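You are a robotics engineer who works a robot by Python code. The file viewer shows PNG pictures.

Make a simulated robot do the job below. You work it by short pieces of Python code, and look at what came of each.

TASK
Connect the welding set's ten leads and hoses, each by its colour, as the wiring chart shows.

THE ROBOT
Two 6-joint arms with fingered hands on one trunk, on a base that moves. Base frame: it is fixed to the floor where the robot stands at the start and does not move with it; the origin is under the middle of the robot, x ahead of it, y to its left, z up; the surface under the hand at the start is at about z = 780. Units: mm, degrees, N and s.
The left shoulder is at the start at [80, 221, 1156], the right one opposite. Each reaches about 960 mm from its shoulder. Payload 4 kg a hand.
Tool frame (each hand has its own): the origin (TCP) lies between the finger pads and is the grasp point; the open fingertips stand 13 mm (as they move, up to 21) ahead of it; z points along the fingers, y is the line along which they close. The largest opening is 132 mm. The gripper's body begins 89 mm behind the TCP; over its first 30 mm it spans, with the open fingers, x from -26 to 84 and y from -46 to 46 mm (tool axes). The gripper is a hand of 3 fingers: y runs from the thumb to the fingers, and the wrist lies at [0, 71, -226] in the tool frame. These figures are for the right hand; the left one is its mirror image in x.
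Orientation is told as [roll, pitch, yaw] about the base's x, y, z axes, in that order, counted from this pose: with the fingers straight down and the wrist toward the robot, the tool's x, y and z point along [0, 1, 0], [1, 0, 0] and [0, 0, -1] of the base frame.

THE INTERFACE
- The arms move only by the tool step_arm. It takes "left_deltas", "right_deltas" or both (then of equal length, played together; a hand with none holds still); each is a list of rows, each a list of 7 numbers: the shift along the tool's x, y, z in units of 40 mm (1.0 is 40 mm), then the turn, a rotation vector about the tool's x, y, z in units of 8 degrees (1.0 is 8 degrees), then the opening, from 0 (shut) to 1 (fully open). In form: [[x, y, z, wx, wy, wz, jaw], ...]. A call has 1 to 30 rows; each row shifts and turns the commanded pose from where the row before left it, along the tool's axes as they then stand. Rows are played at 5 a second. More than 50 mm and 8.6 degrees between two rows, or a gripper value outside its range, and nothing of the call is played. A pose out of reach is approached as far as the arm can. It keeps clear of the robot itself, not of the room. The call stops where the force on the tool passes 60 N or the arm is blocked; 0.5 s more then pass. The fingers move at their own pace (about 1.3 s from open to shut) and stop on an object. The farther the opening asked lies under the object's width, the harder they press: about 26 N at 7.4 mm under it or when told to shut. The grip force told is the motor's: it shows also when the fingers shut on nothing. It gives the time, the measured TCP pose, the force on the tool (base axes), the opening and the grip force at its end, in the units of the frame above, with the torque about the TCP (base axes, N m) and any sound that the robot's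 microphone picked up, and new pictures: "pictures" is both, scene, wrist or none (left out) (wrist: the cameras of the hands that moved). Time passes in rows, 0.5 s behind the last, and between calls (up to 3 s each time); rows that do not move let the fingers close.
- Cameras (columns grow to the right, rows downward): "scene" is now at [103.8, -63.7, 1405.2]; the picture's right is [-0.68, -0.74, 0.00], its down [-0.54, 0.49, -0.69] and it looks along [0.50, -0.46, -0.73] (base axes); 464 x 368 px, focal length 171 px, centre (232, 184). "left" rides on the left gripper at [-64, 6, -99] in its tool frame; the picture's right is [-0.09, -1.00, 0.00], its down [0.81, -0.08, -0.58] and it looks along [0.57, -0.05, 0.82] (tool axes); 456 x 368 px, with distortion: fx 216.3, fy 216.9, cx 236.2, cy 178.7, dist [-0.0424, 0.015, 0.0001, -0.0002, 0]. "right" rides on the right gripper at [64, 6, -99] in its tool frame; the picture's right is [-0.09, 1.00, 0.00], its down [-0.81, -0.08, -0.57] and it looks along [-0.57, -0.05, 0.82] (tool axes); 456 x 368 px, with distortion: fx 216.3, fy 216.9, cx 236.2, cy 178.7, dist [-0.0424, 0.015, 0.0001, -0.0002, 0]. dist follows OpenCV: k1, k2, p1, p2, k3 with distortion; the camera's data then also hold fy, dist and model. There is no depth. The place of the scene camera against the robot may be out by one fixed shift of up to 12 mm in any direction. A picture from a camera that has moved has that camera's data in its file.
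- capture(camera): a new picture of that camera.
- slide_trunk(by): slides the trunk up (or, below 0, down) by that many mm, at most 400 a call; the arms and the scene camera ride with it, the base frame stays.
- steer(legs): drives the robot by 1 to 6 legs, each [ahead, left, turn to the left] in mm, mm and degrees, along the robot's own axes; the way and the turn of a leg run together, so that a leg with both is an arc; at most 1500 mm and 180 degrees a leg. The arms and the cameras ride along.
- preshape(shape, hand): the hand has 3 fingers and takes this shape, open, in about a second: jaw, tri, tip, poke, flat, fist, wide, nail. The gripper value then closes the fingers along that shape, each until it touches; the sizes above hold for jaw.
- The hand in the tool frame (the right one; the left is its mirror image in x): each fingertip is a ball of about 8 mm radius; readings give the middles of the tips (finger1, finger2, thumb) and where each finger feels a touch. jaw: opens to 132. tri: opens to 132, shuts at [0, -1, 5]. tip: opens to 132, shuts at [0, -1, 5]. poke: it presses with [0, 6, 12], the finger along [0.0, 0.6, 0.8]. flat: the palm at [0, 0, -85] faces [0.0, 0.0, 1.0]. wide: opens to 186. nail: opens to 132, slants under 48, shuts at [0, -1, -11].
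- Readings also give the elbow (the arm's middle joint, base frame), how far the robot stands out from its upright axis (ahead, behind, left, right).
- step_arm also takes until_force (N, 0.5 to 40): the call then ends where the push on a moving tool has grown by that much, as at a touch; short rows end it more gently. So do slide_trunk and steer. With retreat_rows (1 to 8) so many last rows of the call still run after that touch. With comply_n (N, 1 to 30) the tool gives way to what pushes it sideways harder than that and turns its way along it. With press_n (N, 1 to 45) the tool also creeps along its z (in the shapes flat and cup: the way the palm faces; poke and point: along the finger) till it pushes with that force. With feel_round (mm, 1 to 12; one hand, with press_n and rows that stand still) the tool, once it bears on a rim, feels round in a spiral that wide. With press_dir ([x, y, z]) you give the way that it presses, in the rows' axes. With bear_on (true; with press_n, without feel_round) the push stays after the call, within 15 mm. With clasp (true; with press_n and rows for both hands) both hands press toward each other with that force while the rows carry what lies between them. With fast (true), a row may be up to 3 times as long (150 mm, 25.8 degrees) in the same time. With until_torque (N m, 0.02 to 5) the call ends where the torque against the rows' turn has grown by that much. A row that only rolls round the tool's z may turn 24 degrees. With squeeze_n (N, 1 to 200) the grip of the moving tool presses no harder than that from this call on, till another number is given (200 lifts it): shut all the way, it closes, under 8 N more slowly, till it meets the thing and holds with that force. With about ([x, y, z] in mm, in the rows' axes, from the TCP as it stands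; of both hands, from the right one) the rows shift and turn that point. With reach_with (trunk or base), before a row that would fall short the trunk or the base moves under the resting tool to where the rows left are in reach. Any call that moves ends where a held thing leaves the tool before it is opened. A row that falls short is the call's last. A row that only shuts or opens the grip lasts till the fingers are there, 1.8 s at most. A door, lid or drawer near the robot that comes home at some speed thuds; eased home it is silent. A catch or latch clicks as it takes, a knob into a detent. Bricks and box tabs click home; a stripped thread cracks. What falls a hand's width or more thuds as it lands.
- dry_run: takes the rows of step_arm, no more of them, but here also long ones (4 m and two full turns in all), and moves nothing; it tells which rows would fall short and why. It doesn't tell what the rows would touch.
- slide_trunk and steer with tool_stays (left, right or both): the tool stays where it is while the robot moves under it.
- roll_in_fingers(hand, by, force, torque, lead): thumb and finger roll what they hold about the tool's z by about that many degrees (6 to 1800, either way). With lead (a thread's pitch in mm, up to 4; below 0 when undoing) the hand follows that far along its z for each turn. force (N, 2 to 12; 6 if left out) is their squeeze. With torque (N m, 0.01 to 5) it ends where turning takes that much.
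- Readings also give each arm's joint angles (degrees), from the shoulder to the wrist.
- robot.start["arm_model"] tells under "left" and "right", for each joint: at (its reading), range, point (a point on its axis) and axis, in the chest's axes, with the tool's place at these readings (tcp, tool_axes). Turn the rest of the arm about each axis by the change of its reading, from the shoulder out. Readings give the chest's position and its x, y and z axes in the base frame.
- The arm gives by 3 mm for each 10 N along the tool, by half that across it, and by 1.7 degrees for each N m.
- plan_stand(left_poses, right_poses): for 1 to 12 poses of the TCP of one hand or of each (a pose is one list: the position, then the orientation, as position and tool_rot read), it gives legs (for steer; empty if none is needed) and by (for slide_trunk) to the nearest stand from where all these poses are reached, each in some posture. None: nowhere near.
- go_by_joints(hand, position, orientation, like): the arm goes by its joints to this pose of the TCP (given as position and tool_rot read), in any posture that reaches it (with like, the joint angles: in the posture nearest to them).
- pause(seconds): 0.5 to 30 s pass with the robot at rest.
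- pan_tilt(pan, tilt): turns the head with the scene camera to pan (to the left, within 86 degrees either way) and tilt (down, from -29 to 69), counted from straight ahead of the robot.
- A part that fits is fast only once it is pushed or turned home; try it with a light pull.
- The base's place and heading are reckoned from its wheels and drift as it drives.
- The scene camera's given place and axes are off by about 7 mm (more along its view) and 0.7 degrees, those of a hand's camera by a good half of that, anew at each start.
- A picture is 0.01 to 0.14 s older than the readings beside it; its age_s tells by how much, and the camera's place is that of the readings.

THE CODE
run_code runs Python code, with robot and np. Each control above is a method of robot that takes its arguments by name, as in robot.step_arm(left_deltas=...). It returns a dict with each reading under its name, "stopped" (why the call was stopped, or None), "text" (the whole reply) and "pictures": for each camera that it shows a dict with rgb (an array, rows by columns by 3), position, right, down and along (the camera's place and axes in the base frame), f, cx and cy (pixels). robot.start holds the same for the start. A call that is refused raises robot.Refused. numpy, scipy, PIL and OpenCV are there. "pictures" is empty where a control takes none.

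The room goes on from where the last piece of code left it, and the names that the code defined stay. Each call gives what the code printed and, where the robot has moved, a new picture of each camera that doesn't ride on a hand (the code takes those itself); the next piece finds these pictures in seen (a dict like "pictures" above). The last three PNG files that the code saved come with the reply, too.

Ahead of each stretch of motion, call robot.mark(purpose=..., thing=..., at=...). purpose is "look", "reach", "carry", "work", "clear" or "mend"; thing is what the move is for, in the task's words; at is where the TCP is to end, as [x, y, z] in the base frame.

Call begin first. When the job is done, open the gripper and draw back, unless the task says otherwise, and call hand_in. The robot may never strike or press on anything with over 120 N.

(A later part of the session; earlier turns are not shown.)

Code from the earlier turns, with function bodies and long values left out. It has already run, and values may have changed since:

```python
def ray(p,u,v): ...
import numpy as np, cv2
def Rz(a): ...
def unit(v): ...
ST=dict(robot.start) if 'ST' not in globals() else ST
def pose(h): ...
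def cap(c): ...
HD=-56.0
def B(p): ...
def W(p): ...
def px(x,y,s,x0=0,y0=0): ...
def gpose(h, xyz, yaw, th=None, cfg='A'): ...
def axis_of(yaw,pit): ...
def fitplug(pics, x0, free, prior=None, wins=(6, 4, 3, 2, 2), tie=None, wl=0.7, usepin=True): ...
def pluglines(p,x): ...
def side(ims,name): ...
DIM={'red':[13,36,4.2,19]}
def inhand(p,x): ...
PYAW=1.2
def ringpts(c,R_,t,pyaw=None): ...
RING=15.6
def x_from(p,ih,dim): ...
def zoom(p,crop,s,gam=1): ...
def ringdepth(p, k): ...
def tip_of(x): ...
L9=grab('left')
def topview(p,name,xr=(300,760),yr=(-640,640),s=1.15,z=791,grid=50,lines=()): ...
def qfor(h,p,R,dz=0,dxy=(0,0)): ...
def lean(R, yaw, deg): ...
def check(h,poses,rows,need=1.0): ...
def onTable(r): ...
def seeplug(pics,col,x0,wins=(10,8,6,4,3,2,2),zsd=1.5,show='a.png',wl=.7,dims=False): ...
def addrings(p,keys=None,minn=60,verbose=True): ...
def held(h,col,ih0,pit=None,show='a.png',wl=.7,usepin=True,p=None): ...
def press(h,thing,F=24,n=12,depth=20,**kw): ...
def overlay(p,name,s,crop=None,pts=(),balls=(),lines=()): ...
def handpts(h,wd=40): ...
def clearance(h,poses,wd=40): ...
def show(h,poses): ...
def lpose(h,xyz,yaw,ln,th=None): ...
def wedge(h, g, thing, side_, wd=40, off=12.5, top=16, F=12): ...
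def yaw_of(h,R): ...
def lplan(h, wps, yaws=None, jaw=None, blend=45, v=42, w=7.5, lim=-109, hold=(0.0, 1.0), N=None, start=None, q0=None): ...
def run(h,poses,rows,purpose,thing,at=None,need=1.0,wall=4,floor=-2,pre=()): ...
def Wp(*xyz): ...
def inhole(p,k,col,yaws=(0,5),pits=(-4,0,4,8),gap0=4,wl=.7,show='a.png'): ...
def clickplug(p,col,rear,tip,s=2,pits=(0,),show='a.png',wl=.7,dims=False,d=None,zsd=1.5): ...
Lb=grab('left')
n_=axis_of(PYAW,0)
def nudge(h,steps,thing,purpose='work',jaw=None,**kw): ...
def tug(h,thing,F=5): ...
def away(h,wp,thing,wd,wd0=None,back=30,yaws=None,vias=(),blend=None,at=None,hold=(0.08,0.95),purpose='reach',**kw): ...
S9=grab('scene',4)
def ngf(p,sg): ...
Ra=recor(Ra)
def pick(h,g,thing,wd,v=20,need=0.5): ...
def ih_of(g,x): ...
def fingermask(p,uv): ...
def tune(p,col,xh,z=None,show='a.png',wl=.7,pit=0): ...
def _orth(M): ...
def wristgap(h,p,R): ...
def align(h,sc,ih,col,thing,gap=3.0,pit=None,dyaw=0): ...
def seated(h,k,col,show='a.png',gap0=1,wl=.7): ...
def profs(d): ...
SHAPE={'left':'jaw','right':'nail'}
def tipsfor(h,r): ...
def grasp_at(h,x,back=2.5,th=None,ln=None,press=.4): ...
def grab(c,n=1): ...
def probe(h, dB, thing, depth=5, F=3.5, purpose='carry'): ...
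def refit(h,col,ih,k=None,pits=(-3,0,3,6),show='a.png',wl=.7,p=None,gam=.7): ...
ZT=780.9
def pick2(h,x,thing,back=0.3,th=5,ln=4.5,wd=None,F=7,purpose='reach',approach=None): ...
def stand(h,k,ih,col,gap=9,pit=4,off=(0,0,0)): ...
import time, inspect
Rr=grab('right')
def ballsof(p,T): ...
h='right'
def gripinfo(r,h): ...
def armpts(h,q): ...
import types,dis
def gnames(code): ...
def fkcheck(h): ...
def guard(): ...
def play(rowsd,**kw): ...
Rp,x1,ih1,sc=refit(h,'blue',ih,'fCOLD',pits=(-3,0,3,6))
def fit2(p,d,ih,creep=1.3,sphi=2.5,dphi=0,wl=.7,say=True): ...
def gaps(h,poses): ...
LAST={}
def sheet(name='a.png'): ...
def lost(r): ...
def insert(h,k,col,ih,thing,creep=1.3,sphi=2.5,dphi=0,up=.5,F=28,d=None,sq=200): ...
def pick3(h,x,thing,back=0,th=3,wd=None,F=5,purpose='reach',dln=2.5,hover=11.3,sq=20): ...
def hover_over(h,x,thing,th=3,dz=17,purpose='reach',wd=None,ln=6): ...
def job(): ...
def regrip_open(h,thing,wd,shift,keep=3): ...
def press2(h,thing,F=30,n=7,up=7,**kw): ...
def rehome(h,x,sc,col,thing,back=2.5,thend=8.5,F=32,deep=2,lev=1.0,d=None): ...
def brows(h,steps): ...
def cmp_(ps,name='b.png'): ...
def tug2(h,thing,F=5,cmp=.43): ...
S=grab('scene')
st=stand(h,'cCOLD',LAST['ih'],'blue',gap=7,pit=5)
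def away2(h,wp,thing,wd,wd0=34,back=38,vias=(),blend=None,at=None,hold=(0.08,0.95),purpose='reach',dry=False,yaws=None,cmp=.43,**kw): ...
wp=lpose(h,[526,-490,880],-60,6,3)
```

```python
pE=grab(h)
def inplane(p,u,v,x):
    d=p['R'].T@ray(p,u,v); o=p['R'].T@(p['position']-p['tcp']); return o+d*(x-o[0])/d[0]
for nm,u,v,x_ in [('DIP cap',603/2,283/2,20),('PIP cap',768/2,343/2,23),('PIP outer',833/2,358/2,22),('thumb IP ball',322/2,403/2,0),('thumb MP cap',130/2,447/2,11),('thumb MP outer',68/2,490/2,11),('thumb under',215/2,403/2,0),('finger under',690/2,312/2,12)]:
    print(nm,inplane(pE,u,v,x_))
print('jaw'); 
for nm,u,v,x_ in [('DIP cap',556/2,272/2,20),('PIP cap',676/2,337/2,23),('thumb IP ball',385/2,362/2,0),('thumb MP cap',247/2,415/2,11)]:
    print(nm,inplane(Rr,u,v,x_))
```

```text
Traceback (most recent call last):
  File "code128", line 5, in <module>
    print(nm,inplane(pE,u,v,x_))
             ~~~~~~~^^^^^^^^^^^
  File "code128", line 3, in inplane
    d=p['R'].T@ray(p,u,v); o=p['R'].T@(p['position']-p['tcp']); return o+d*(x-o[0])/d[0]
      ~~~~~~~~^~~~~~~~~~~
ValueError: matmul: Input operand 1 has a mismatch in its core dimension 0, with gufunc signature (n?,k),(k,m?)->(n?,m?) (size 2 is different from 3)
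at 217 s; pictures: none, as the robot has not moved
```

```python
def inplane(p,u,v,x):
    o,d=ray(p,u,v); d=p['R'].T@d; o=p['R'].T@(o-p['tcp']); return o+d*(x-o[0])/d[0]
for nm,u,v,x_ in [('DIP cap',603/2,283/2,20),('PIP cap',768/2,343/2,23),('PIP outer',833/2,358/2,22),('thumb IP ball',322/2,403/2,0),('thumb MP cap',130/2,447/2,11),('thumb MP outer',68/2,490/2,11),('thumb under',215/2,403/2,0),('finger under',690/2,312/2,12)]:
    print(nm,inplane(pE,u,v,x_))
print('jaw'); 
for nm,u,v,x_ in [('DIP cap',556/2,272/2,20),('PIP cap',676/2,337/2,23),('thumb IP ball',385/2,362/2,0),('thumb MP cap',247/2,415/2,11)]:
    print(nm,inplane(Rr,u,v,x_))
```

```text
DIP cap [ 20.   32.1 -13.1]
PIP cap [ 23.   50.7 -44.8]
PIP outer [ 22.   58.9 -48.7]
thumb IP ball [  0.  -35.9 -23.9]
thumb MP cap [ 11.  -64.1 -46.1]
thumb MP outer [ 11.  -69.1 -55.7]
thumb under [  0.  -64.7 -20.9]
finger under [ 12.   52.1 -15.5]
jaw
DIP cap [20.  22.7 -5.3]
PIP cap [ 23.   37.3 -41.1]
thumb IP ball [  0.  -22.9  -8.8]
thumb MP cap [ 11.  -43.6 -39.2]
at 217 s; pictures: none, as the robot has not moved
```

```python
wp=lpose(h,[547,-538,812],-63,6,3)
for vias in ([],[(W([625,-420,845]),None)]):
    ps=away2(h,wp,'blue plug, second end',28,dry=True,vias=vias,hold=(0.1,1.0),back=32)
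```

```text
max lean 0   wrist gap 26
[[ 687  665  651  638  625  613  601  589  576  563  552  547]
 [-170 -197 -236 -275 -312 -347 -381 -416 -454 -493 -524 -538]
 [ 835  846  842  838  834  831  828  824  820  816  813  812]
 [  -8   -8   -8   -7   -7   -6   -5   -5   -4   -4   -3   -3]
 [   0    0   -1   -1   -2   -3   -3   -4   -5   -5   -6   -6]
 [  92   90   84   77   69   62   55   47   40   33   29   27]
 [   8   27   33   38   41   45   50   56   65   76   92  101]
 [  12   12   12   12   12   12   12   12   12   12   12   12]
 [  39   50   47   43   40   37   33   29   25   21   18   16]]
  max lean 0   wrist gap 26
[[ 687  669  660  652  645  637  628  614  595  573  555  547]
 [-170 -199 -240 -281 -320 -357 -394 -429 -465 -499 -526 -538]
 [ 835  848  848  847  846  846  844  840  832  823  815  812]
 [  -8   -8   -8   -7   -7   -6   -5   -5   -4   -3   -3   -3]
 [   0    0   -1   -1   -2   -3   -3   -4   -5   -5   -6   -6]
 [  92   90   84   77   69   62   55   47   40   33   29   27]
 [   8   24   25   24   22   22   24   32   46   66   89  101]
 [  12   12   12   12   12   12   12   12   12   12   12   12]
 [  40   53   52   52   52   52   50   45   37   27   20   16]]
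at 217 s; pictures: none, as the robot has not moved
```

```python
r=away2(h,wp,'blue plug, second end',28,hold=(0.1,1.0),back=40,at=W([547,-538,781]).round().tolist())
pF=grab(h); S=grab('scene'); topview(S,'b.png',yr=(-640,100),s=1.5)
xb,e=fitplug([pF],np.r_[547,-538,789.7,-63,0,DIM['blue']],[0,1,3],wins=(14,10,8,6,4,3,2)); print(xb,e)
side([overlay(pF,None,2,lines=pluglines(pF,xb))],'a.png')
```

```text
max lean 0   wrist gap 24
clear of units 6, bench 16; right margin 12.2 end q [  30.   34.   49.  -30. -100.  -57.]
t 221.5 stopped: None {}
  right [34.6, -673.8, 813.2] [-3.0, -6.3, -28.9] F [-0.8, 0.4, -0.4] M [0.01, -0.01, -0.01] w 28.3 g 0.1 q [  30.5   32.7   52.3  -29.9 -100.8  -57.7]
  >> right joints allow a turn about the tool's z of: [230.0, -110.0]
  >> stops so far: 1
  bench [ 543.2 -539.4  813.2] aim [ 547. -538.  812.] 13 rows
[ 551.  -527.1  789.7  -63.     0.     8.9   35.     3.4   15.9] 0.26112365965029366
at 222 s; pictures: scene, b.png, a.png
```

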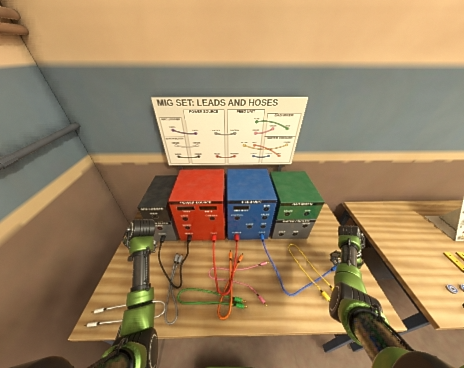

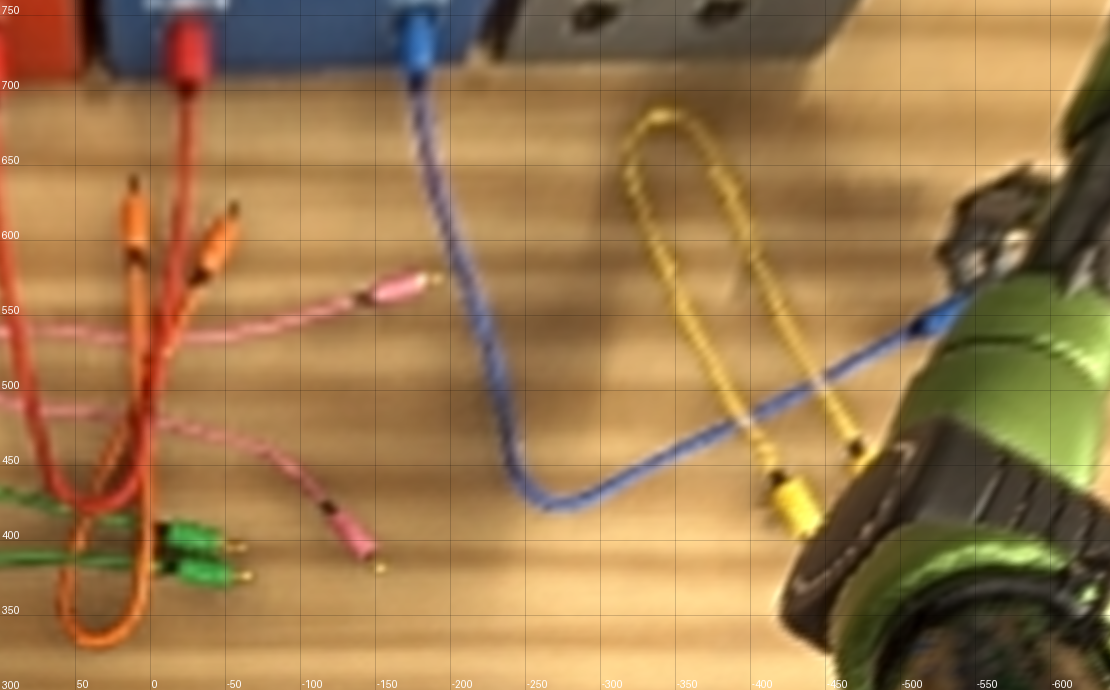

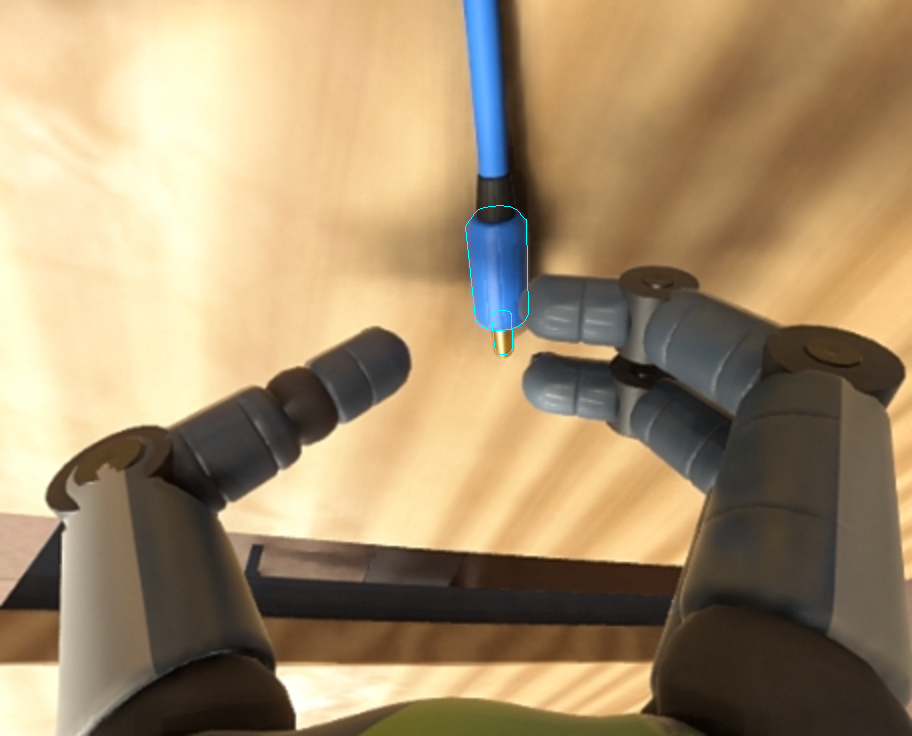

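```python
def fit2(p,d,ih,creep=1.3,sphi=2.5,dphi=0,wl=.7,say=True,dps=(-3.5,0,3.5)):
    x00=x_from(p,ih,d); x00[4]+=dphi; x00[2]-=creep; xa,_=fitplug([p],x00,[0,1,3],wins=(7,4),wl=wl); out=[]; o=B(p['position']); v=unit(xa[:3]-o)
    for dp in dps:
        x0=xa.copy(); x0[4]+=dp; x0[:3]+=.33*dp*v; x_,e=fitplug([p],x0,range(4),wins=(3,2,2),wl=wl); i_=inhand(p,x_)[0]; out.append((dp+dphi,e,i_[0],i_[2],tip_of(x_)[2],x_))
    A=np.array([o[:5] for o in out]); X=np.array([o[5] for o in out]); f=np.linspace(-12,12,97)+dphi
    sx=np.sign(ih[1][0]); sl={2:.055*sx,3:.24}; ln=lambda j,t:np.median(A[:,j]-sl[j]*A[:,0])+sl[j]*t
    cost=((f-dphi)/sphi)**2+((ln(3,f)-ih[0][2]-creep)/(.5+.3*creep))**2+((ln(2,f)-ih[0][0])/1.2)**2; fb=f[cost.argmin()]
    x=np.median(X,0); x[4]=x00[4]-dphi+fb; iy=np.median([inhand(p,x_)[0][1] for x_ in X]); x[:3]=B(p['tcp']+p['R']@np.array([ln(2,fb),iy,ln(3,fb)]))
    if say: print('  scan',A.round(2).tolist(),'-> dpitch %.1f cost %.1f'%(fb,cost.min())); print('  held',x[:5],'tip',tip_of(x),'in hand',inhand(p,x)[0])
    return x,inhand(p,x),float(np.median(A[:,1]))
t_=time.time(); fit2(Rp,DIM['blue'],(np.array([-2.1,-1,-11.6]),np.array([-.9985,0.005,.054]))); print(time.time()-t_)
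def probe2(h,dB,thing,depth=7.5,F=5,rise=1.5):
    nb=Rz(-HD)@axis_of(PYAW,0); dB=np.array(dB,float); L=dB@nb; lat=dB-L*nb; run_=max(L-3,.5); k=max(1,int(np.ceil(np.linalg.norm(run_*nb+lat)/5.5)))
    steps=[(nb*run_+lat)/k]*k if k==1 else [nb*run_/k+lat/(k-1)]*(k-1)+[nb*run_/k]
    rest=L+depth-run_; steps+=[nb*rest*.27,nb*rest*.36,nb*rest*.37+[0,0,rise]]
    return nudge(h,steps,thing,purpose='carry',until_force=F)
def insert(h,k,col,ih,thing,creep=1.3,sphi=2.5,dphi=0,up=.6,F=32,d=None,sq=200,wl=.7):
    d=d if d is not None else DIM[col]; n=axis_of(PYAW,0); nb=Rz(-HD)@n
    p=grab(h); x,ih1,e=fit2(p,d,ih,creep,sphi,dphi,wl); sc,f=ringdepth(p,k); dB=sc-tip_of(x)+[0,0,up]; LAST.update(x=x,ih1=ih1,sc=sc)
    LAST['pics'].append((p,pluglines(p,x)+[ringpts(sc,RING,np.linspace(0,6.3,40))])); print('  socket',sc,'ring err %.2f n %d'%(f['err'],f['n']),'to go',dB)
    if e>.9 or np.abs(dB[1:]).max()>16 or not -1<dB[0]<25: print('  DOUBT'); return 'doubt'
    p0=pose(h)[0]; L=dB@nb; r=probe2(h,dB,thing); gripinfo(r,h)
    if lost(r): return 'lost'
    dep=(pose(h)[0]-p0)@n-L; print('  pin in by %.1f'%dep); LAST['pics'].append((grab(h),[]))
    if dep<3:
        robot.mark(purpose='work',thing=thing,at=(p0+n*(L+d[3])).round().tolist())
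        r=play({h:[[0,0,0,0,0,0,0]]*2},press_n=10,press_dir=(pose(h)[1].T@n).tolist(),feel_round=3.5); gripinfo(r,h)
        if lost(r): return 'lost'
        dep=(pose(h)[0]-p0)@n-L; print('  pin in by %.1f'%dep); LAST['pics'].append((grab(h),[]))
        if dep<4: return 'missed'
    # bring the plug's middle up to the socket's axis while pressing
    zc=(pose(h)[0]+pose(h)[1]@ih1[0])[2]-1.2; rise=float(np.clip(sc[2]-zc,0,9)); R_=pose(h)[1]; nn=axis_of(PYAW,6)
    rows=[list(R_.T@np.array([0,0,rise*t])/40)+[0,0,0,0] for t in (.65,.35,0,0,0,0,0)]
    robot.mark(purpose='work',thing=thing,at=(p0+n*(L+d[3])).round().tolist())
    r=play({h:rows},press_n=F,press_dir=(R_.T@nn).tolist(),squeeze_n=sq); gripinfo(r,h); print('  rise %.1f, pin in by %.1f'%(rise,(pose(h)[0]-p0)@n-L)); LAST['pics'].append((grab(h),[]))
    return 'snap' if 'snap' in str(r.get('heard')) else 'pressed'
def carrypath(h,st,vias,start=None,**kw):
    p0,R_=start or pose(h); U=np.array([0,0,1.])
    return lplan(h,[(W(v),None) for v in vias]+[st],jaw=0,start=start,**kw)
g=grasp_at(h,xb,back=.6,th=4,ln=5); st=stand(h,'cCOLD',(np.array([-.8,-.9,-11.3]),np.array([-.9976,0,.07])),'blue',gap=7,pit=4.5,off=(0,0,1.6))
VI=[[570,-510,812],[645,-415,822],[672,-315,818]]
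poses,rows=carrypath(h,st,VI,start=g,blend=[20,50,20],v=40,w=7.5); show(h,poses); check(h,poses,rows); print(gaps(h,poses),wristgap(h,st[0]+24*n_,st[1]))
```

```text
scan [[-3.5, 0.14, -3.26, -10.96, 826.81], [0.0, 0.27, -3.48, -10.02, 827.95], [3.5, 0.17, -3.66, -9.13, 829.12]] -> dpitch -0.5 cost 1.3
  held [ 680.4 -169.7  824.7    2.8    5.2] tip [ 713.6 -168.1  827.8] in hand [ -3.4  -1.8 -10.1]
0.3680539131164551
  max lean 0 [[ 561  580  599  616  631  643  653  661  670  680  685]
 [-518 -497 -474 -452 -430 -407 -382 -355 -324 -296 -284]
 [ 794  813  816  818  820  821  821  820  818  817  816]
 [  -4   -5   -5   -6   -6   -7   -7   -8   -8   -8   -9]
 [  -5   -4   -4   -3   -3   -2   -2   -1   -1    0    0]
 [  30   37   44   51   58   64   71   78   85   90   92]
 [  79   60   46   34   26   21   19   20   21   17   15]
 [  12   12   12   12   12   12   12   12   12   12   12]
 [  -1   18   21   24   26   26   26   25   23   21   21]]
right margin 17.1 end q [ -0.  32.  52. -41. -78. -82.]
38.71266578227807 (np.float64(12.12492234868418), np.float64(1039.5460345284243))
at 222 s; pictures: scene
```

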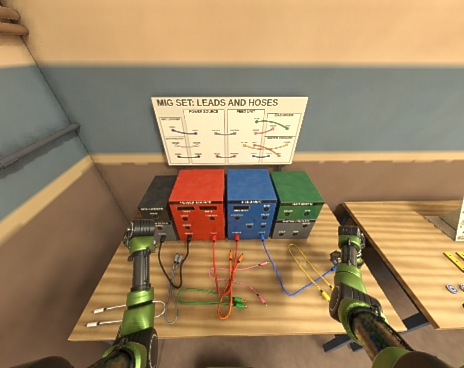

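```python
def connect(h,k,col,x,name,vias,blend=None,th=4,back=.6,sq=17,pit=4.5,gap=7,creep=1.5,sphi=2.5,dphi=0,off=(0,0,0),v=40,w=7.5,hold=(0.,1.),yaws=None,F=32,wl=.7,purpose='reach',wd=None,**kw):
    r,ih=pick3(h,x,col+' plug',back=back,th=th,sq=sq,purpose=purpose,wd=wd,**kw)
    st=stand(h,k,ih,col,gap=gap,pit=pit-dphi,off=np.array(off)+[0,0,creep-.55*dphi])
    poses,rows=carrypath(h,st,vias,blend=blend or [25]*len(vias),v=v,w=w,hold=hold,yaws=yaws)
    robot.mark(purpose='carry',thing=col+' plug to '+name,at=st[0].round().tolist()); r=play({h:rows}); gripinfo(r,h)
    if r['stopped']: return 'stopped'
    res=insert(h,k,col,ih,col+' plug into '+name,creep=creep,sphi=sphi,dphi=dphi,F=F,wl=wl)
    if res=='snap':
        r,Fp=tug2(h,col+' plug in '+name,F=7); LAST['pics'].append((grab(h),[]))
    return res
print(connect(h,'cCOLD','blue',xb,'water cooler COLD',VI,blend=[20,50,20])); sheet()
```

```text
right margin 15.3 end q [ 29.  35.  43. -29. -95. -52.]
t 222.8 stopped: None {}
  right [52.6, -672.3, 780.7] [-3.7, -6.4, -29.2] F [-0.8, -0.2, 3.8] M [0.05, 0.06, 0.04] w 28.8 g 0.0 q [ 28.6  34.8  42.9 -29.  -95.2 -51.6]
  >> right_touch: [-, -, [4.7, -22.3, -2.4]]
  >> right joints allow a turn about the tool's z of: [40.0, -110.0]
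  >> stops so far: 1
t 225.6 stopped: None {}
  right [52.5, -673.2, 779.1] [-3.7, -6.5, -29.2] F [-1.0, -0.1, 5.8] M [0.0, -0.01, 0.03] w 14.4 g 16.6 q [ 28.6  34.8  42.5 -28.9 -94.8 -51.4]
  >> left_mean force: [0.08, 0.05, -0.01]
  >> right_mean force: [-0.67, 0.03, 3.96]
  >> right_touch: [[9.2, 9.0, -9.9], [-11.6, 8.2, -9.8], [-0.3, -9.0, -12.1]]
  >> right joints allow a turn about the tool's z of: [40.0, -110.0]
  >> stops so far: 1
  t 225.6 width 14.4 tips [[12.0, 15.1, -11.2], [-11.8, 14.2, -11.2], [0.4, -13.7, -13.9]] touch [[9.2, 9.0, -9.9], [-11.6, 8.2, -9.8], [-0.3, -9.0, -12.1]] F [-0.5 -0.9  5.8] M [ 1. -1.  3.]
  bench [ 552.8 -524.2  779.1] aim [ 552.  -525.9  781.6]
  gripped [ 551.5 -525.3  789.7  -66.6    0. ] err 0.34 [ -1.4  -1.1 -10.9] [-99.7  -5.8   5.9]
  max lean 0 t 227.6 stopped: stopped in row 8 (right hand): the held thing left the tool; the commanded pose is now the measured one {}
  right [203.2, -679.6, 818.1] [-6.1, -2.5, 10.2] F [-0.2, 0.1, -0.5] M [-0.03, 0.0, -0.02] w 0.0 g 16.7 q [ 12.1  32.7  52.3 -37.8 -88.5 -73.4]
  >> right joints allow a turn about the tool's z of: [50.0, -90.0]
  >> stops so far: 1
  >> stopped in row 8 (right hand): the held thing left the tool; the commanded pose is now the measured one
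  t 227.6 width 0.0 tips [[12.6, 4.2, -11.6], [-12.0, 4.7, -10.7], [0.4, -6.5, -11.8]] touch None F [-0.2 -0.1 -0.5] M [-2. -2. -2.]
stopped
at 228 s; pictures: scene, a.png
```

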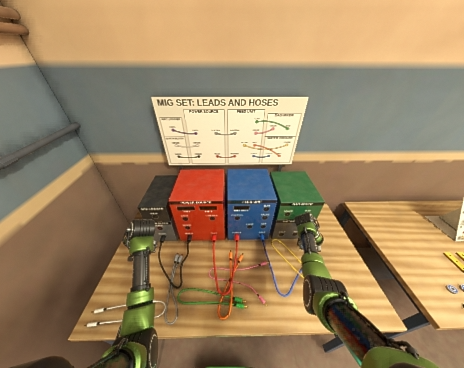

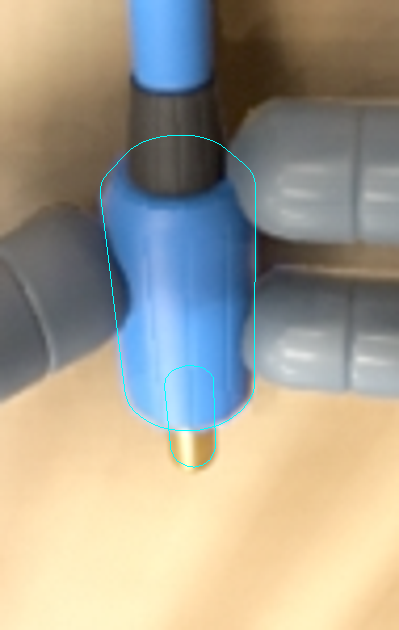

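```python
pG=grab(h); S=grab('scene'); topview(S,'b.png',yr=(-640,100),s=1.5); side([overlay(pG,None,2)],'a.png'); print(B(pose(h)[0]))
```

```text
[ 642.4 -402.9  818.2]
at 228 s; pictures: b.png, a.png
```

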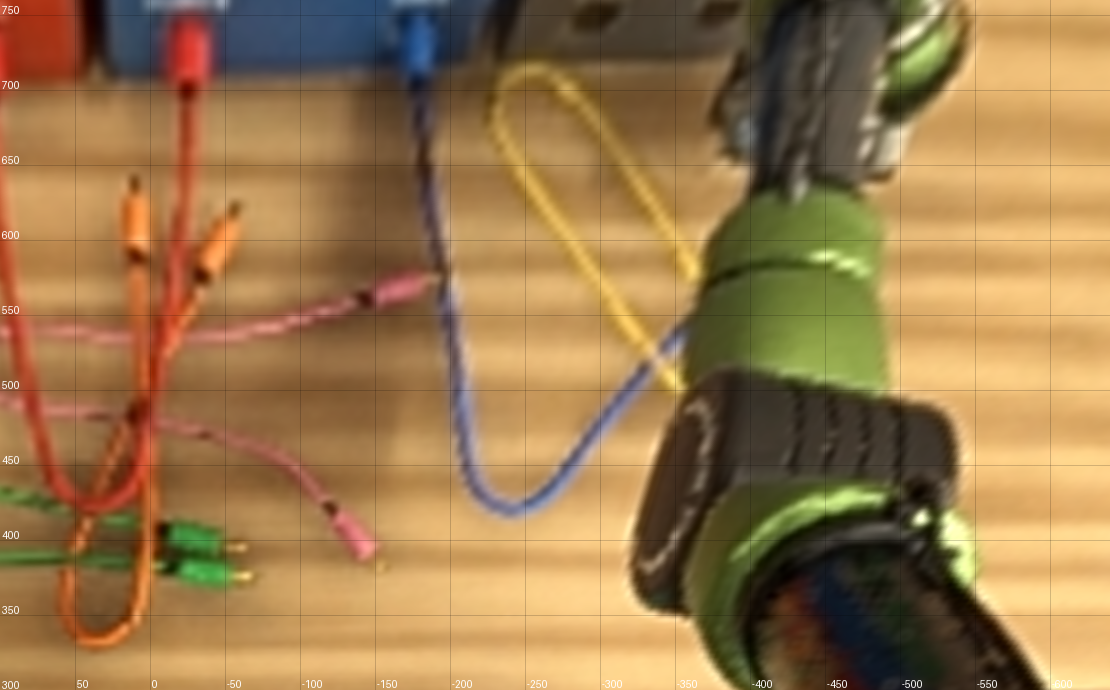

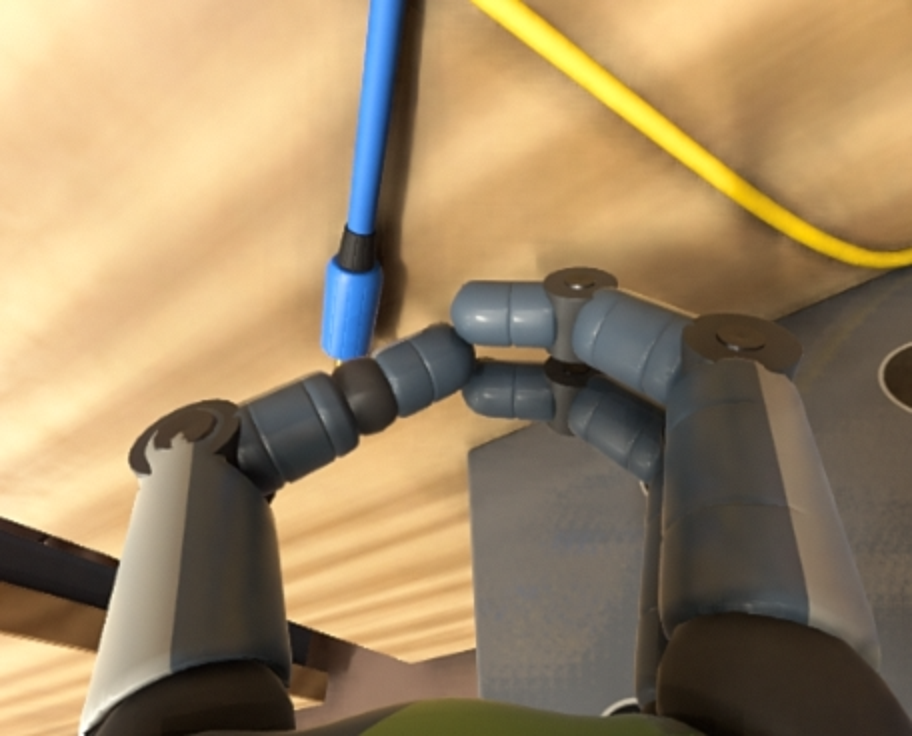

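```python
for dz in (0,40,80,120,170):
    print(dz,[ (yw,qfor(h,*lpose(h,[484,-435,785],yw,3,4),dz)) for yw in (-140,)], qfor(h,*gpose(h,[700,-91,893],2,8),dz), qfor(h,*gpose(h,[705,-284,816],2,8),dz))
for dz in (80,170):
  print('dz',dz)
  for z in (850,900,950,1000):
    print(z,[int(qfor(h,*gpose(h,[500,-400,z],yw,4),dz)[0]) for yw in (-140,-120,-100,-80,-60,-40,-20,0)],[int(qfor(h,*gpose(h,[500,-400,z],yw,25),dz)[0]) for yw in (-140,-120,-100,-80,-60,-40,-20,0)])
side([zoom(S,(235,215,345,315),8),zoom(S9,(255,215,365,315),8)],'a.png')
```

```text
0 [(-140, (-5.9, array([  29.,   23.,   62.,   11., -121.,   25.])))] (20.3, array([-18.,  42.,  48., -40., -95., -72.])) (31.2, array([ -0.,  38.,  41., -42., -75., -79.]))
40 [(-140, (2.1, array([  29.,   25.,   52.,   10., -113.,   24.])))] (26.9, array([-18.,  44.,  38., -40., -88., -67.])) (8.2, array([ -0.,  47.,  18., -45., -64., -68.]))
80 [(-140, (12.3, array([  29.,   30.,   37.,   10., -103.,   22.])))] (-99, None) (-99, None)
120 [(-140, (-99, None))] (-99, None) (-99, None)
170 [(-140, (-99, None))] (-99, None) (-99, None)
dz 80
850 [-3, -5, -5, -1, 5, 14, 26, 38] [2, -3, -3, 1, 11, 25, 41, 55]
900 [-12, -15, -14, -9, -2, 7, 19, 32] [-12, -14, -12, -5, 5, 19, 35, 46]
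950 [-20, -23, -22, -17, -8, 1, 13, 25] [-21, -23, -20, -12, 0, 13, 29, 38]
1000 [-28, -31, -30, -24, -15, -4, 7, 19] [-30, -31, -27, -18, -6, 8, 23, 31]
dz 170
850 [-99, -99, -99, 12, 23, 29, 39, 51] [-99, -99, -99, 21, 25, 37, 52, 61]
900 [5, 4, 4, 6, 12, 20, 31, 44] [-99, -99, 6, 8, 17, 30, 46, 62]
950 [-5, -7, -6, -3, 3, 13, 24, 37] [-1, -5, -5, 0, 10, 23, 40, 53]
1000 [-14, -16, -16, -11, -3, 6, 18, 30] [-14, -16, -14, -7, 3, 18, 34, 44]
at 228 s; pictures: a.png
```

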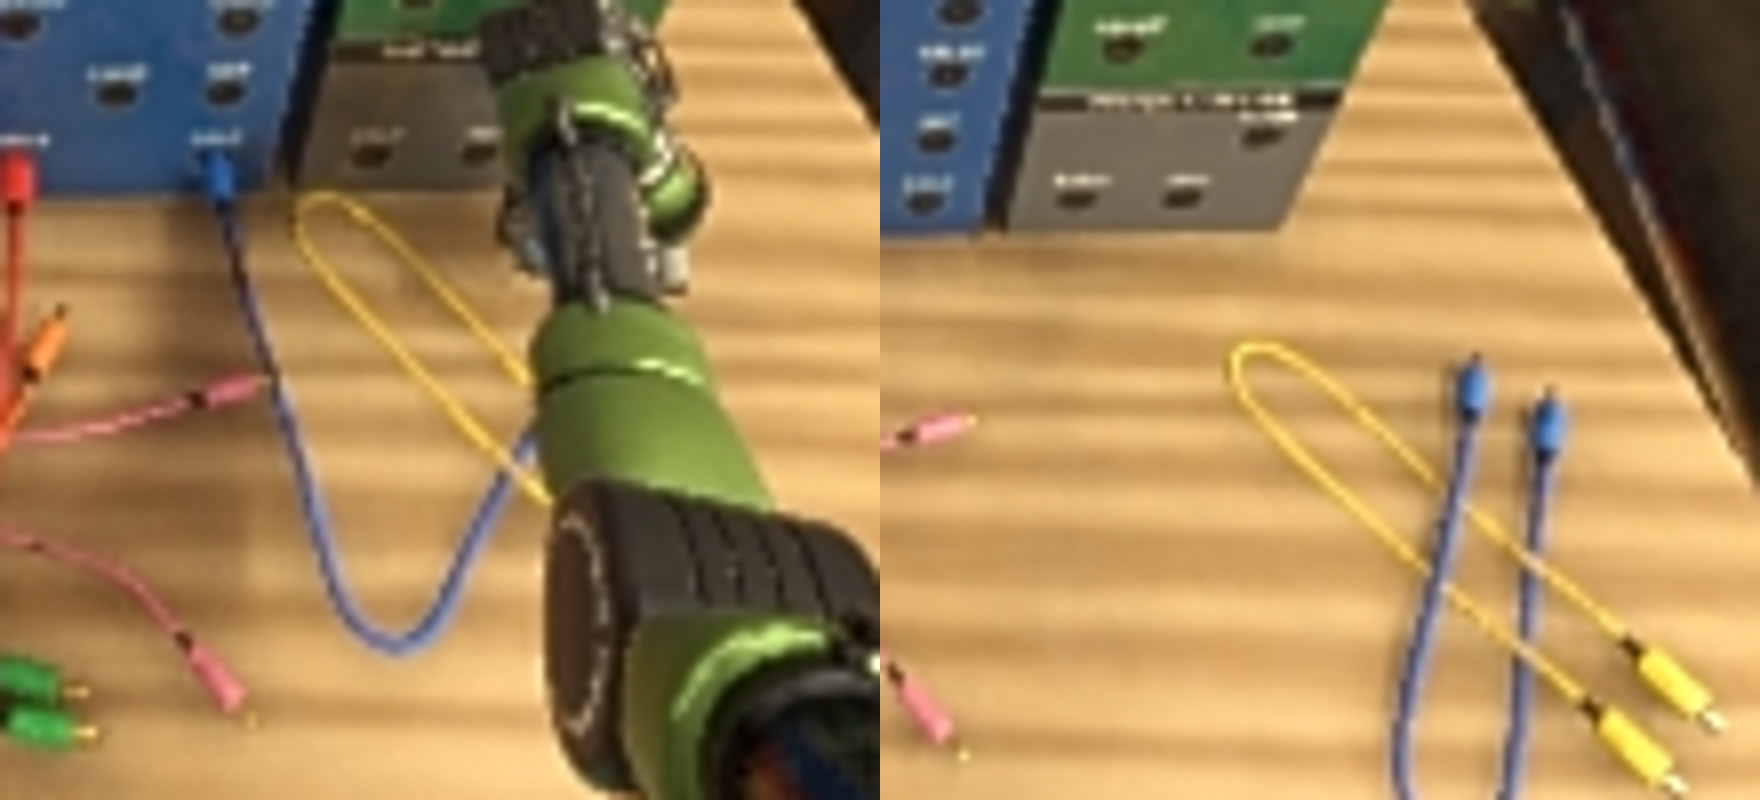

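```python
topview(S,'b.png',xr=(300,740),yr=(-260,160),s=2.4)
for yw in (-30,-45,-60,-75): print(yw,[(dz,qfor(h,*lpose(h,[598,-55,781],yw,6,4),dz)[0]) for dz in (0,30,60)])
print([(dz,qfor(h,*gpose(h,[708,-364,816],2,8),dz)[0]) for dz in (0,20,40)])
wp=lpose(h,[590,-62,850],-30,4,4)
poses,rows=lplan(h,[(W([625,-300,850]),None),wp],jaw=28/132,blend=[50]); show(h,poses)
side([overlay(Lb,None,1.6),overlay(L9,None,1.6)],'a.png')
```

```text
-30 [(0, 12.2), (30, 19.9), (60, -99)]
-45 [(0, 9.6), (30, 7.6), (60, -99)]
-60 [(0, 8.8), (30, -99), (60, -99)]
-75 [(0, 9.4), (30, -99), (60, -99)]
[(0, 26.7), (20, 16.7), (40, -99)]
  max lean 20 [[ 639  633  627  621  615  609  604  598  593  591  590  590  590]
 [-383 -346 -309 -271 -233 -194 -156 -118  -79  -67  -65  -63  -62]
 [ 824  836  845  849  850  850  850  850  850  850  850  850  850]
 [  -6   -6   -6   -5   -5   -5   -5   -4   -4   -4   -4   -4   -4]
 [  -3   -3   -3   -4   -7  -12  -18  -21  -23  -19  -12   -6   -4]
 [  66   65   65   64   63   62   61   61   60   60   60   60   60]
 [  25   29   33   37   45   58   68   73   78   77   69   57   52]
 [  12   12   12   12   12   12    4    4    4    4   12   12   12]
 [  30   41   50   55   54   51   49   47   46   48   51   54   55]]
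at 228 s; pictures: b.png, a.png
```

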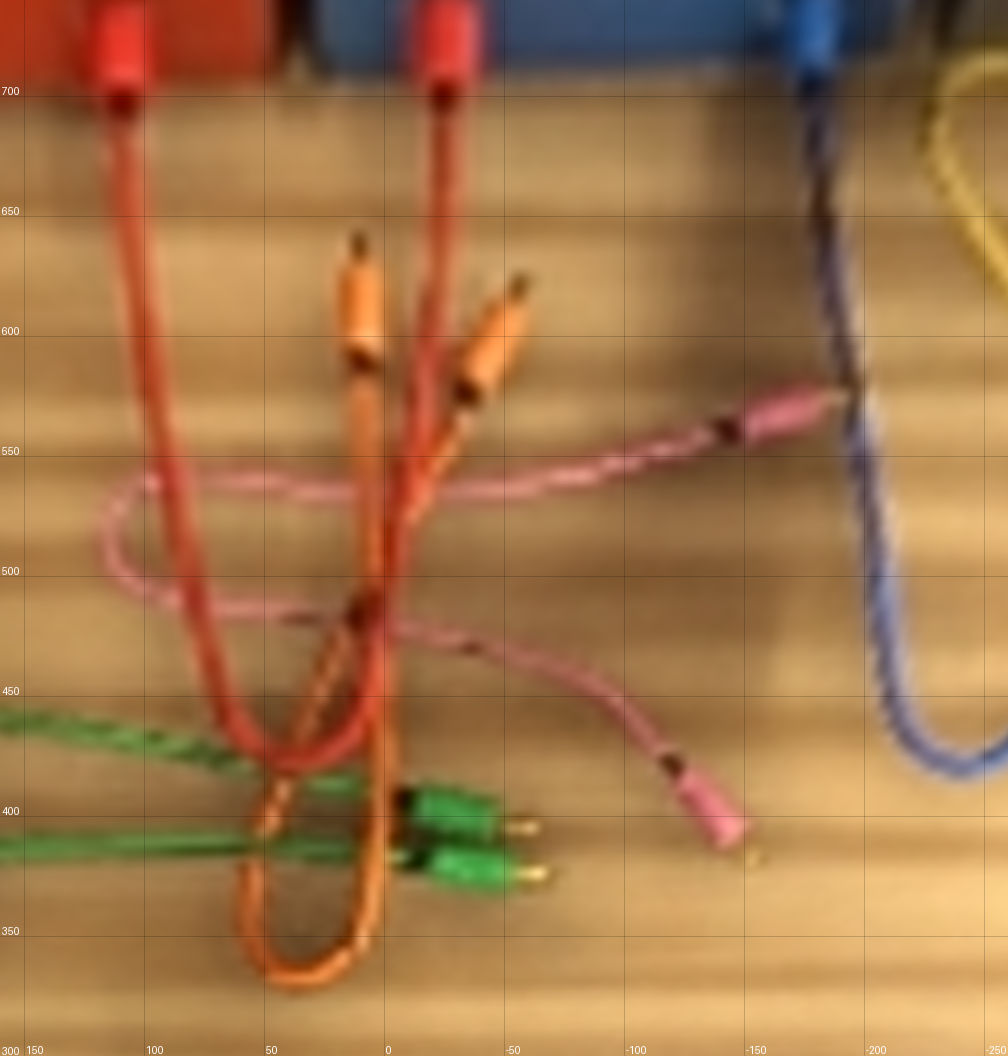

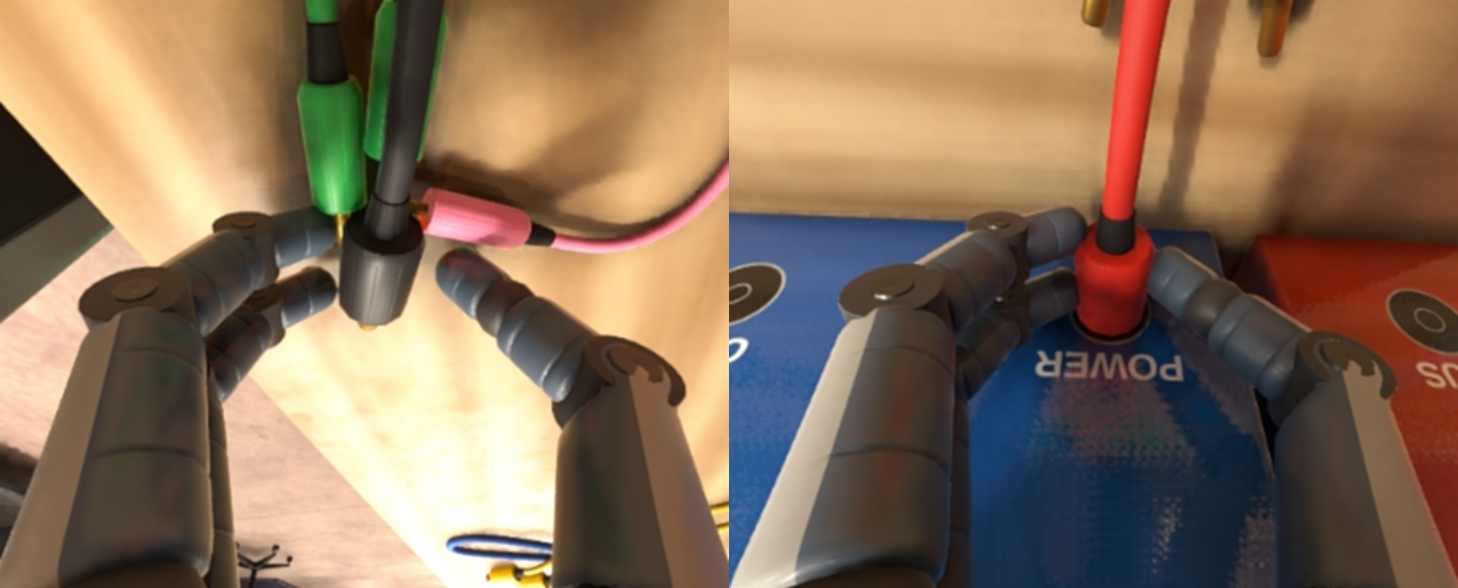

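```python
wp=lpose(h,[585,-84,806],-28,0,4)
poses,rows=lplan(h,[(W([650,-260,846]),None),(W([635,-140,842]),None),wp],jaw=28/132,blend=[50,35],hold=(.3,1.)); show(h,poses)
r=run(h,poses,rows,'reach','orange plug',at=W([598,-45,781]).round().tolist())
pH=grab(h); side([overlay(pH,None,2.5)],'a.png')
```

```text
max lean 8 [[ 644  646  648  648  645  641  633  613  590  586  585]
 [-382 -343 -304 -265 -225 -186 -147 -116  -89  -85  -84]
 [ 822  830  837  843  845  844  840  826  809  807  806]
 [  -6   -6   -6   -6   -6   -5   -5   -4   -4   -4   -4]
 [  -3   -3   -3   -2   -2   -2   -3   -6   -8   -2    0]
 [  66   66   66   66   65   64   63   63   62   62   62]
 [  21   18   14   10    9   10   16   38   64   55   52]
 [  12   12   12   12   12   12   12   12   12   12   12]
 [  28   36   43   49   51   49   45   31   13   13   11]]
clear of units 9, bench 11; right margin 4.1 end q [ -21.   32.   51.  -29. -111.  -43.]
t 231.1 stopped: None {}
  right [434.6, -454.2, 804.9] [-3.9, -0.1, 6.3] F [0.1, 1.0, 0.3] M [-0.01, -0.02, 0.0] w 27.6 g 0.1 q [ -21.    30.2   54.   -29.7 -111.6  -43.8]
  >> right joints allow a turn about the tool's z of: [10.0, -120.0]
  >> stops so far: 1
  bench [584.9 -85.  804.9] aim [585. -84. 806.] 11 rows
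at 231 s; pictures: scene, a.png
```

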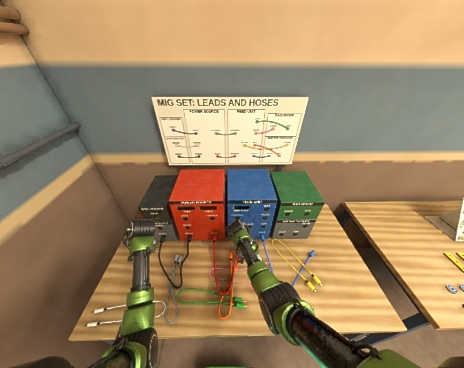

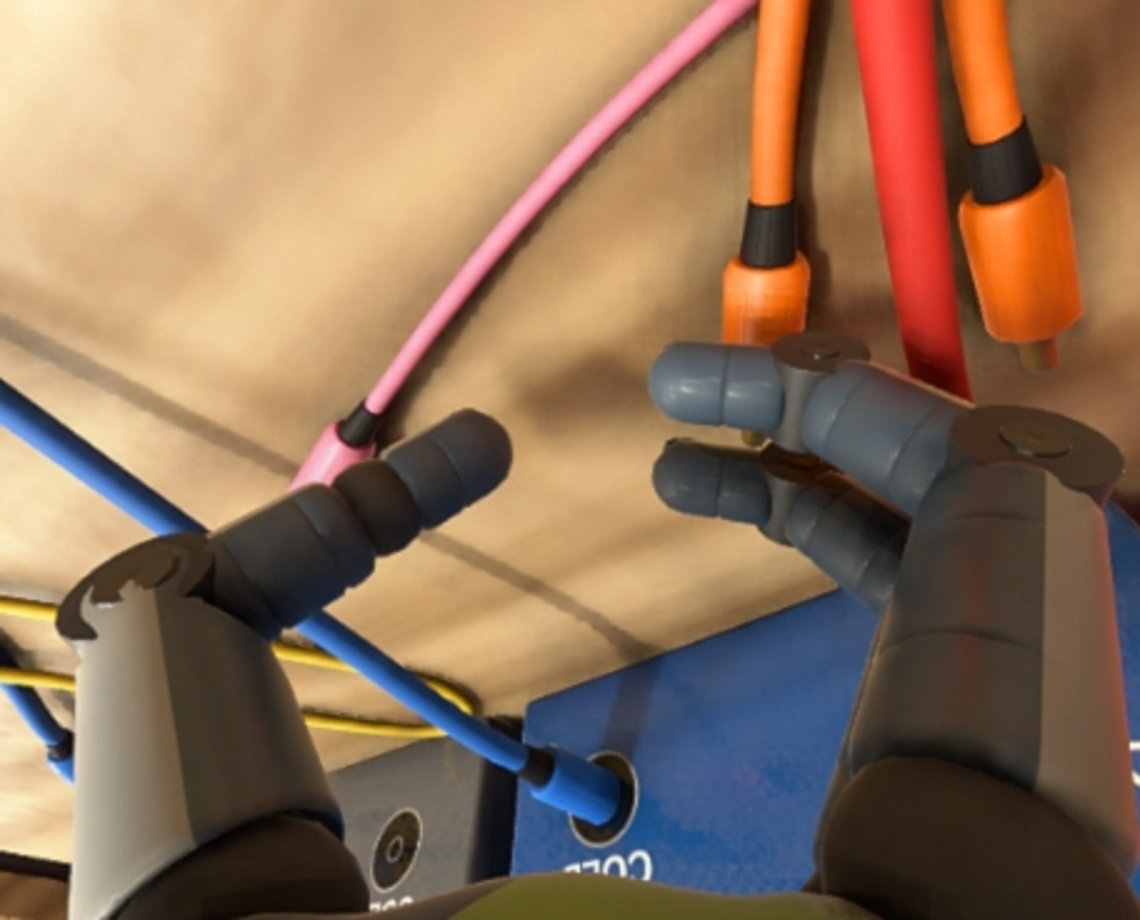

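```python
for rr in (9,10.5,12):
    xL=clickplug(pH,'orange',(1008,195),(1040,370),s=2.5,d=[rr,33,4,16],dims=True,show=None)
xL=clickplug(pH,'orange',(1008,195),(1040,370),s=2.5,d=[xL[5],xL[6],xL[7],xL[8]],dims=True,show=None)
xR=clickplug(pH,'orange',(768,262),(755,445),s=2.5,d=list(xL[5:]),show=None)
side([overlay(pH,None,6,(280,50,450,190),lines=pluglines(pH,xL)+pluglines(pH,xR))],'a.png')
# red leg: intersect hand-camera rays with the vertical sheet seen from the scene camera
ys=lambda x:np.interp(x,[500,550,600,650,700],[-3,-11,-18,-22,-24])
for u,v in ((892,10),(912,200),(938,385)):
    o,d=ray(pH,*px(u,v,2.5)); P_=np.array([B(o+d*t) for t in np.arange(40,220,1.)]); i=np.abs(P_[:,1]-ys(P_[:,0])).argmin(); print(P_[i],'h',P_[i][2]-ZT,'range',40+i)
S=grab('scene'); topview(S,'b.png',yr=(-640,100),s=1.5)
```

```text
orange [608.    9.6 789.9   2.2   0.    8.8  35.1   3.6  16.5] err 0.11 click length 49.0
orange [606.3   7.7 791.4   2.2   0.    9.6  33.8   2.5  15.8] err 0.32 click length 48.4
orange [  610.3     6.4   792.9    -5.      0.     10.5    38.2   448.  -9432.6] err 0.17 click length 47.7
Traceback (most recent call last):
  File "code138", line 3, in <module>
    xL=clickplug(pH,'orange',(1008,195),(1040,370),s=2.5,d=[xL[5],xL[6],xL[7],xL[8]],dims=True,show=None)
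  File "code52", line 8, in clickplug
    x,e=fitplug([p],x0,[0,1,3],wins=(6,4,3,2),wl=wl)
        ~~~~~~~^^^^^^^^^^^^^^^^^^^^^^^^^^^^^^^^^^^^^
numpy._core._exceptions._ArrayMemoryError: Unable to allocate 6.45 PiB for an array with shape (907345459375485,) and data type float64
at 231 s; pictures: none, as the robot has not moved
```

```python
DIM['orange']=[8.9,35,3.45,16.1]
xL=clickplug(pH,'orange',(1008,195),(1040,370),s=2.5,show=None)
xR=clickplug(pH,'orange',(768,262),(755,445),s=2.5,show=None)
side([overlay(pH,None,6,(280,50,450,190),lines=pluglines(pH,xL)+pluglines(pH,xR))],'a.png')
ys=lambda x:np.interp(x,[500,550,600,650,700],[-3,-11,-18,-22,-24])
for u,v in ((892,10),(912,200),(938,385)):
    o,d=ray(pH,*px(u,v,2.5)); P_=np.array([B(o+d*t) for t in np.arange(40,220,1.)]); i=np.abs(P_[:,1]-ys(P_[:,0])).argmin(); print(P_[i],'h',P_[i][2]-ZT,'range',40+i, P_[[30,50,70]].round())
S=grab('scene'); topview(S,'b.png',yr=(-640,100),s=1.5)
```

```text
orange [609.   10.1 788.8   2.2   0.    8.9  35.    3.5  16.1] err 0.15 click length 49.1
orange [594.4 -43.7 790.1 -25.2   0.    8.9  35.    3.5  16.1] err 0.14 click length 50.3
[547.  -10.6 809.3] h 28.43928191164173 range 102 [[540. -22. 839.]
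 [544. -15. 820.]
 [549.  -8. 802.]]
[573.5 -14.4 810.2] h 29.25050549637683 range 109 [[556. -26. 843.]
 [565. -20. 826.]
 [574. -14. 809.]]
[611.6 -18.9 812.3] h 31.41400892508284 range 128 [[572. -31. 853.]
 [586. -27. 839.]
 [599. -23. 825.]]
at 231 s; pictures: a.png, b.png
```

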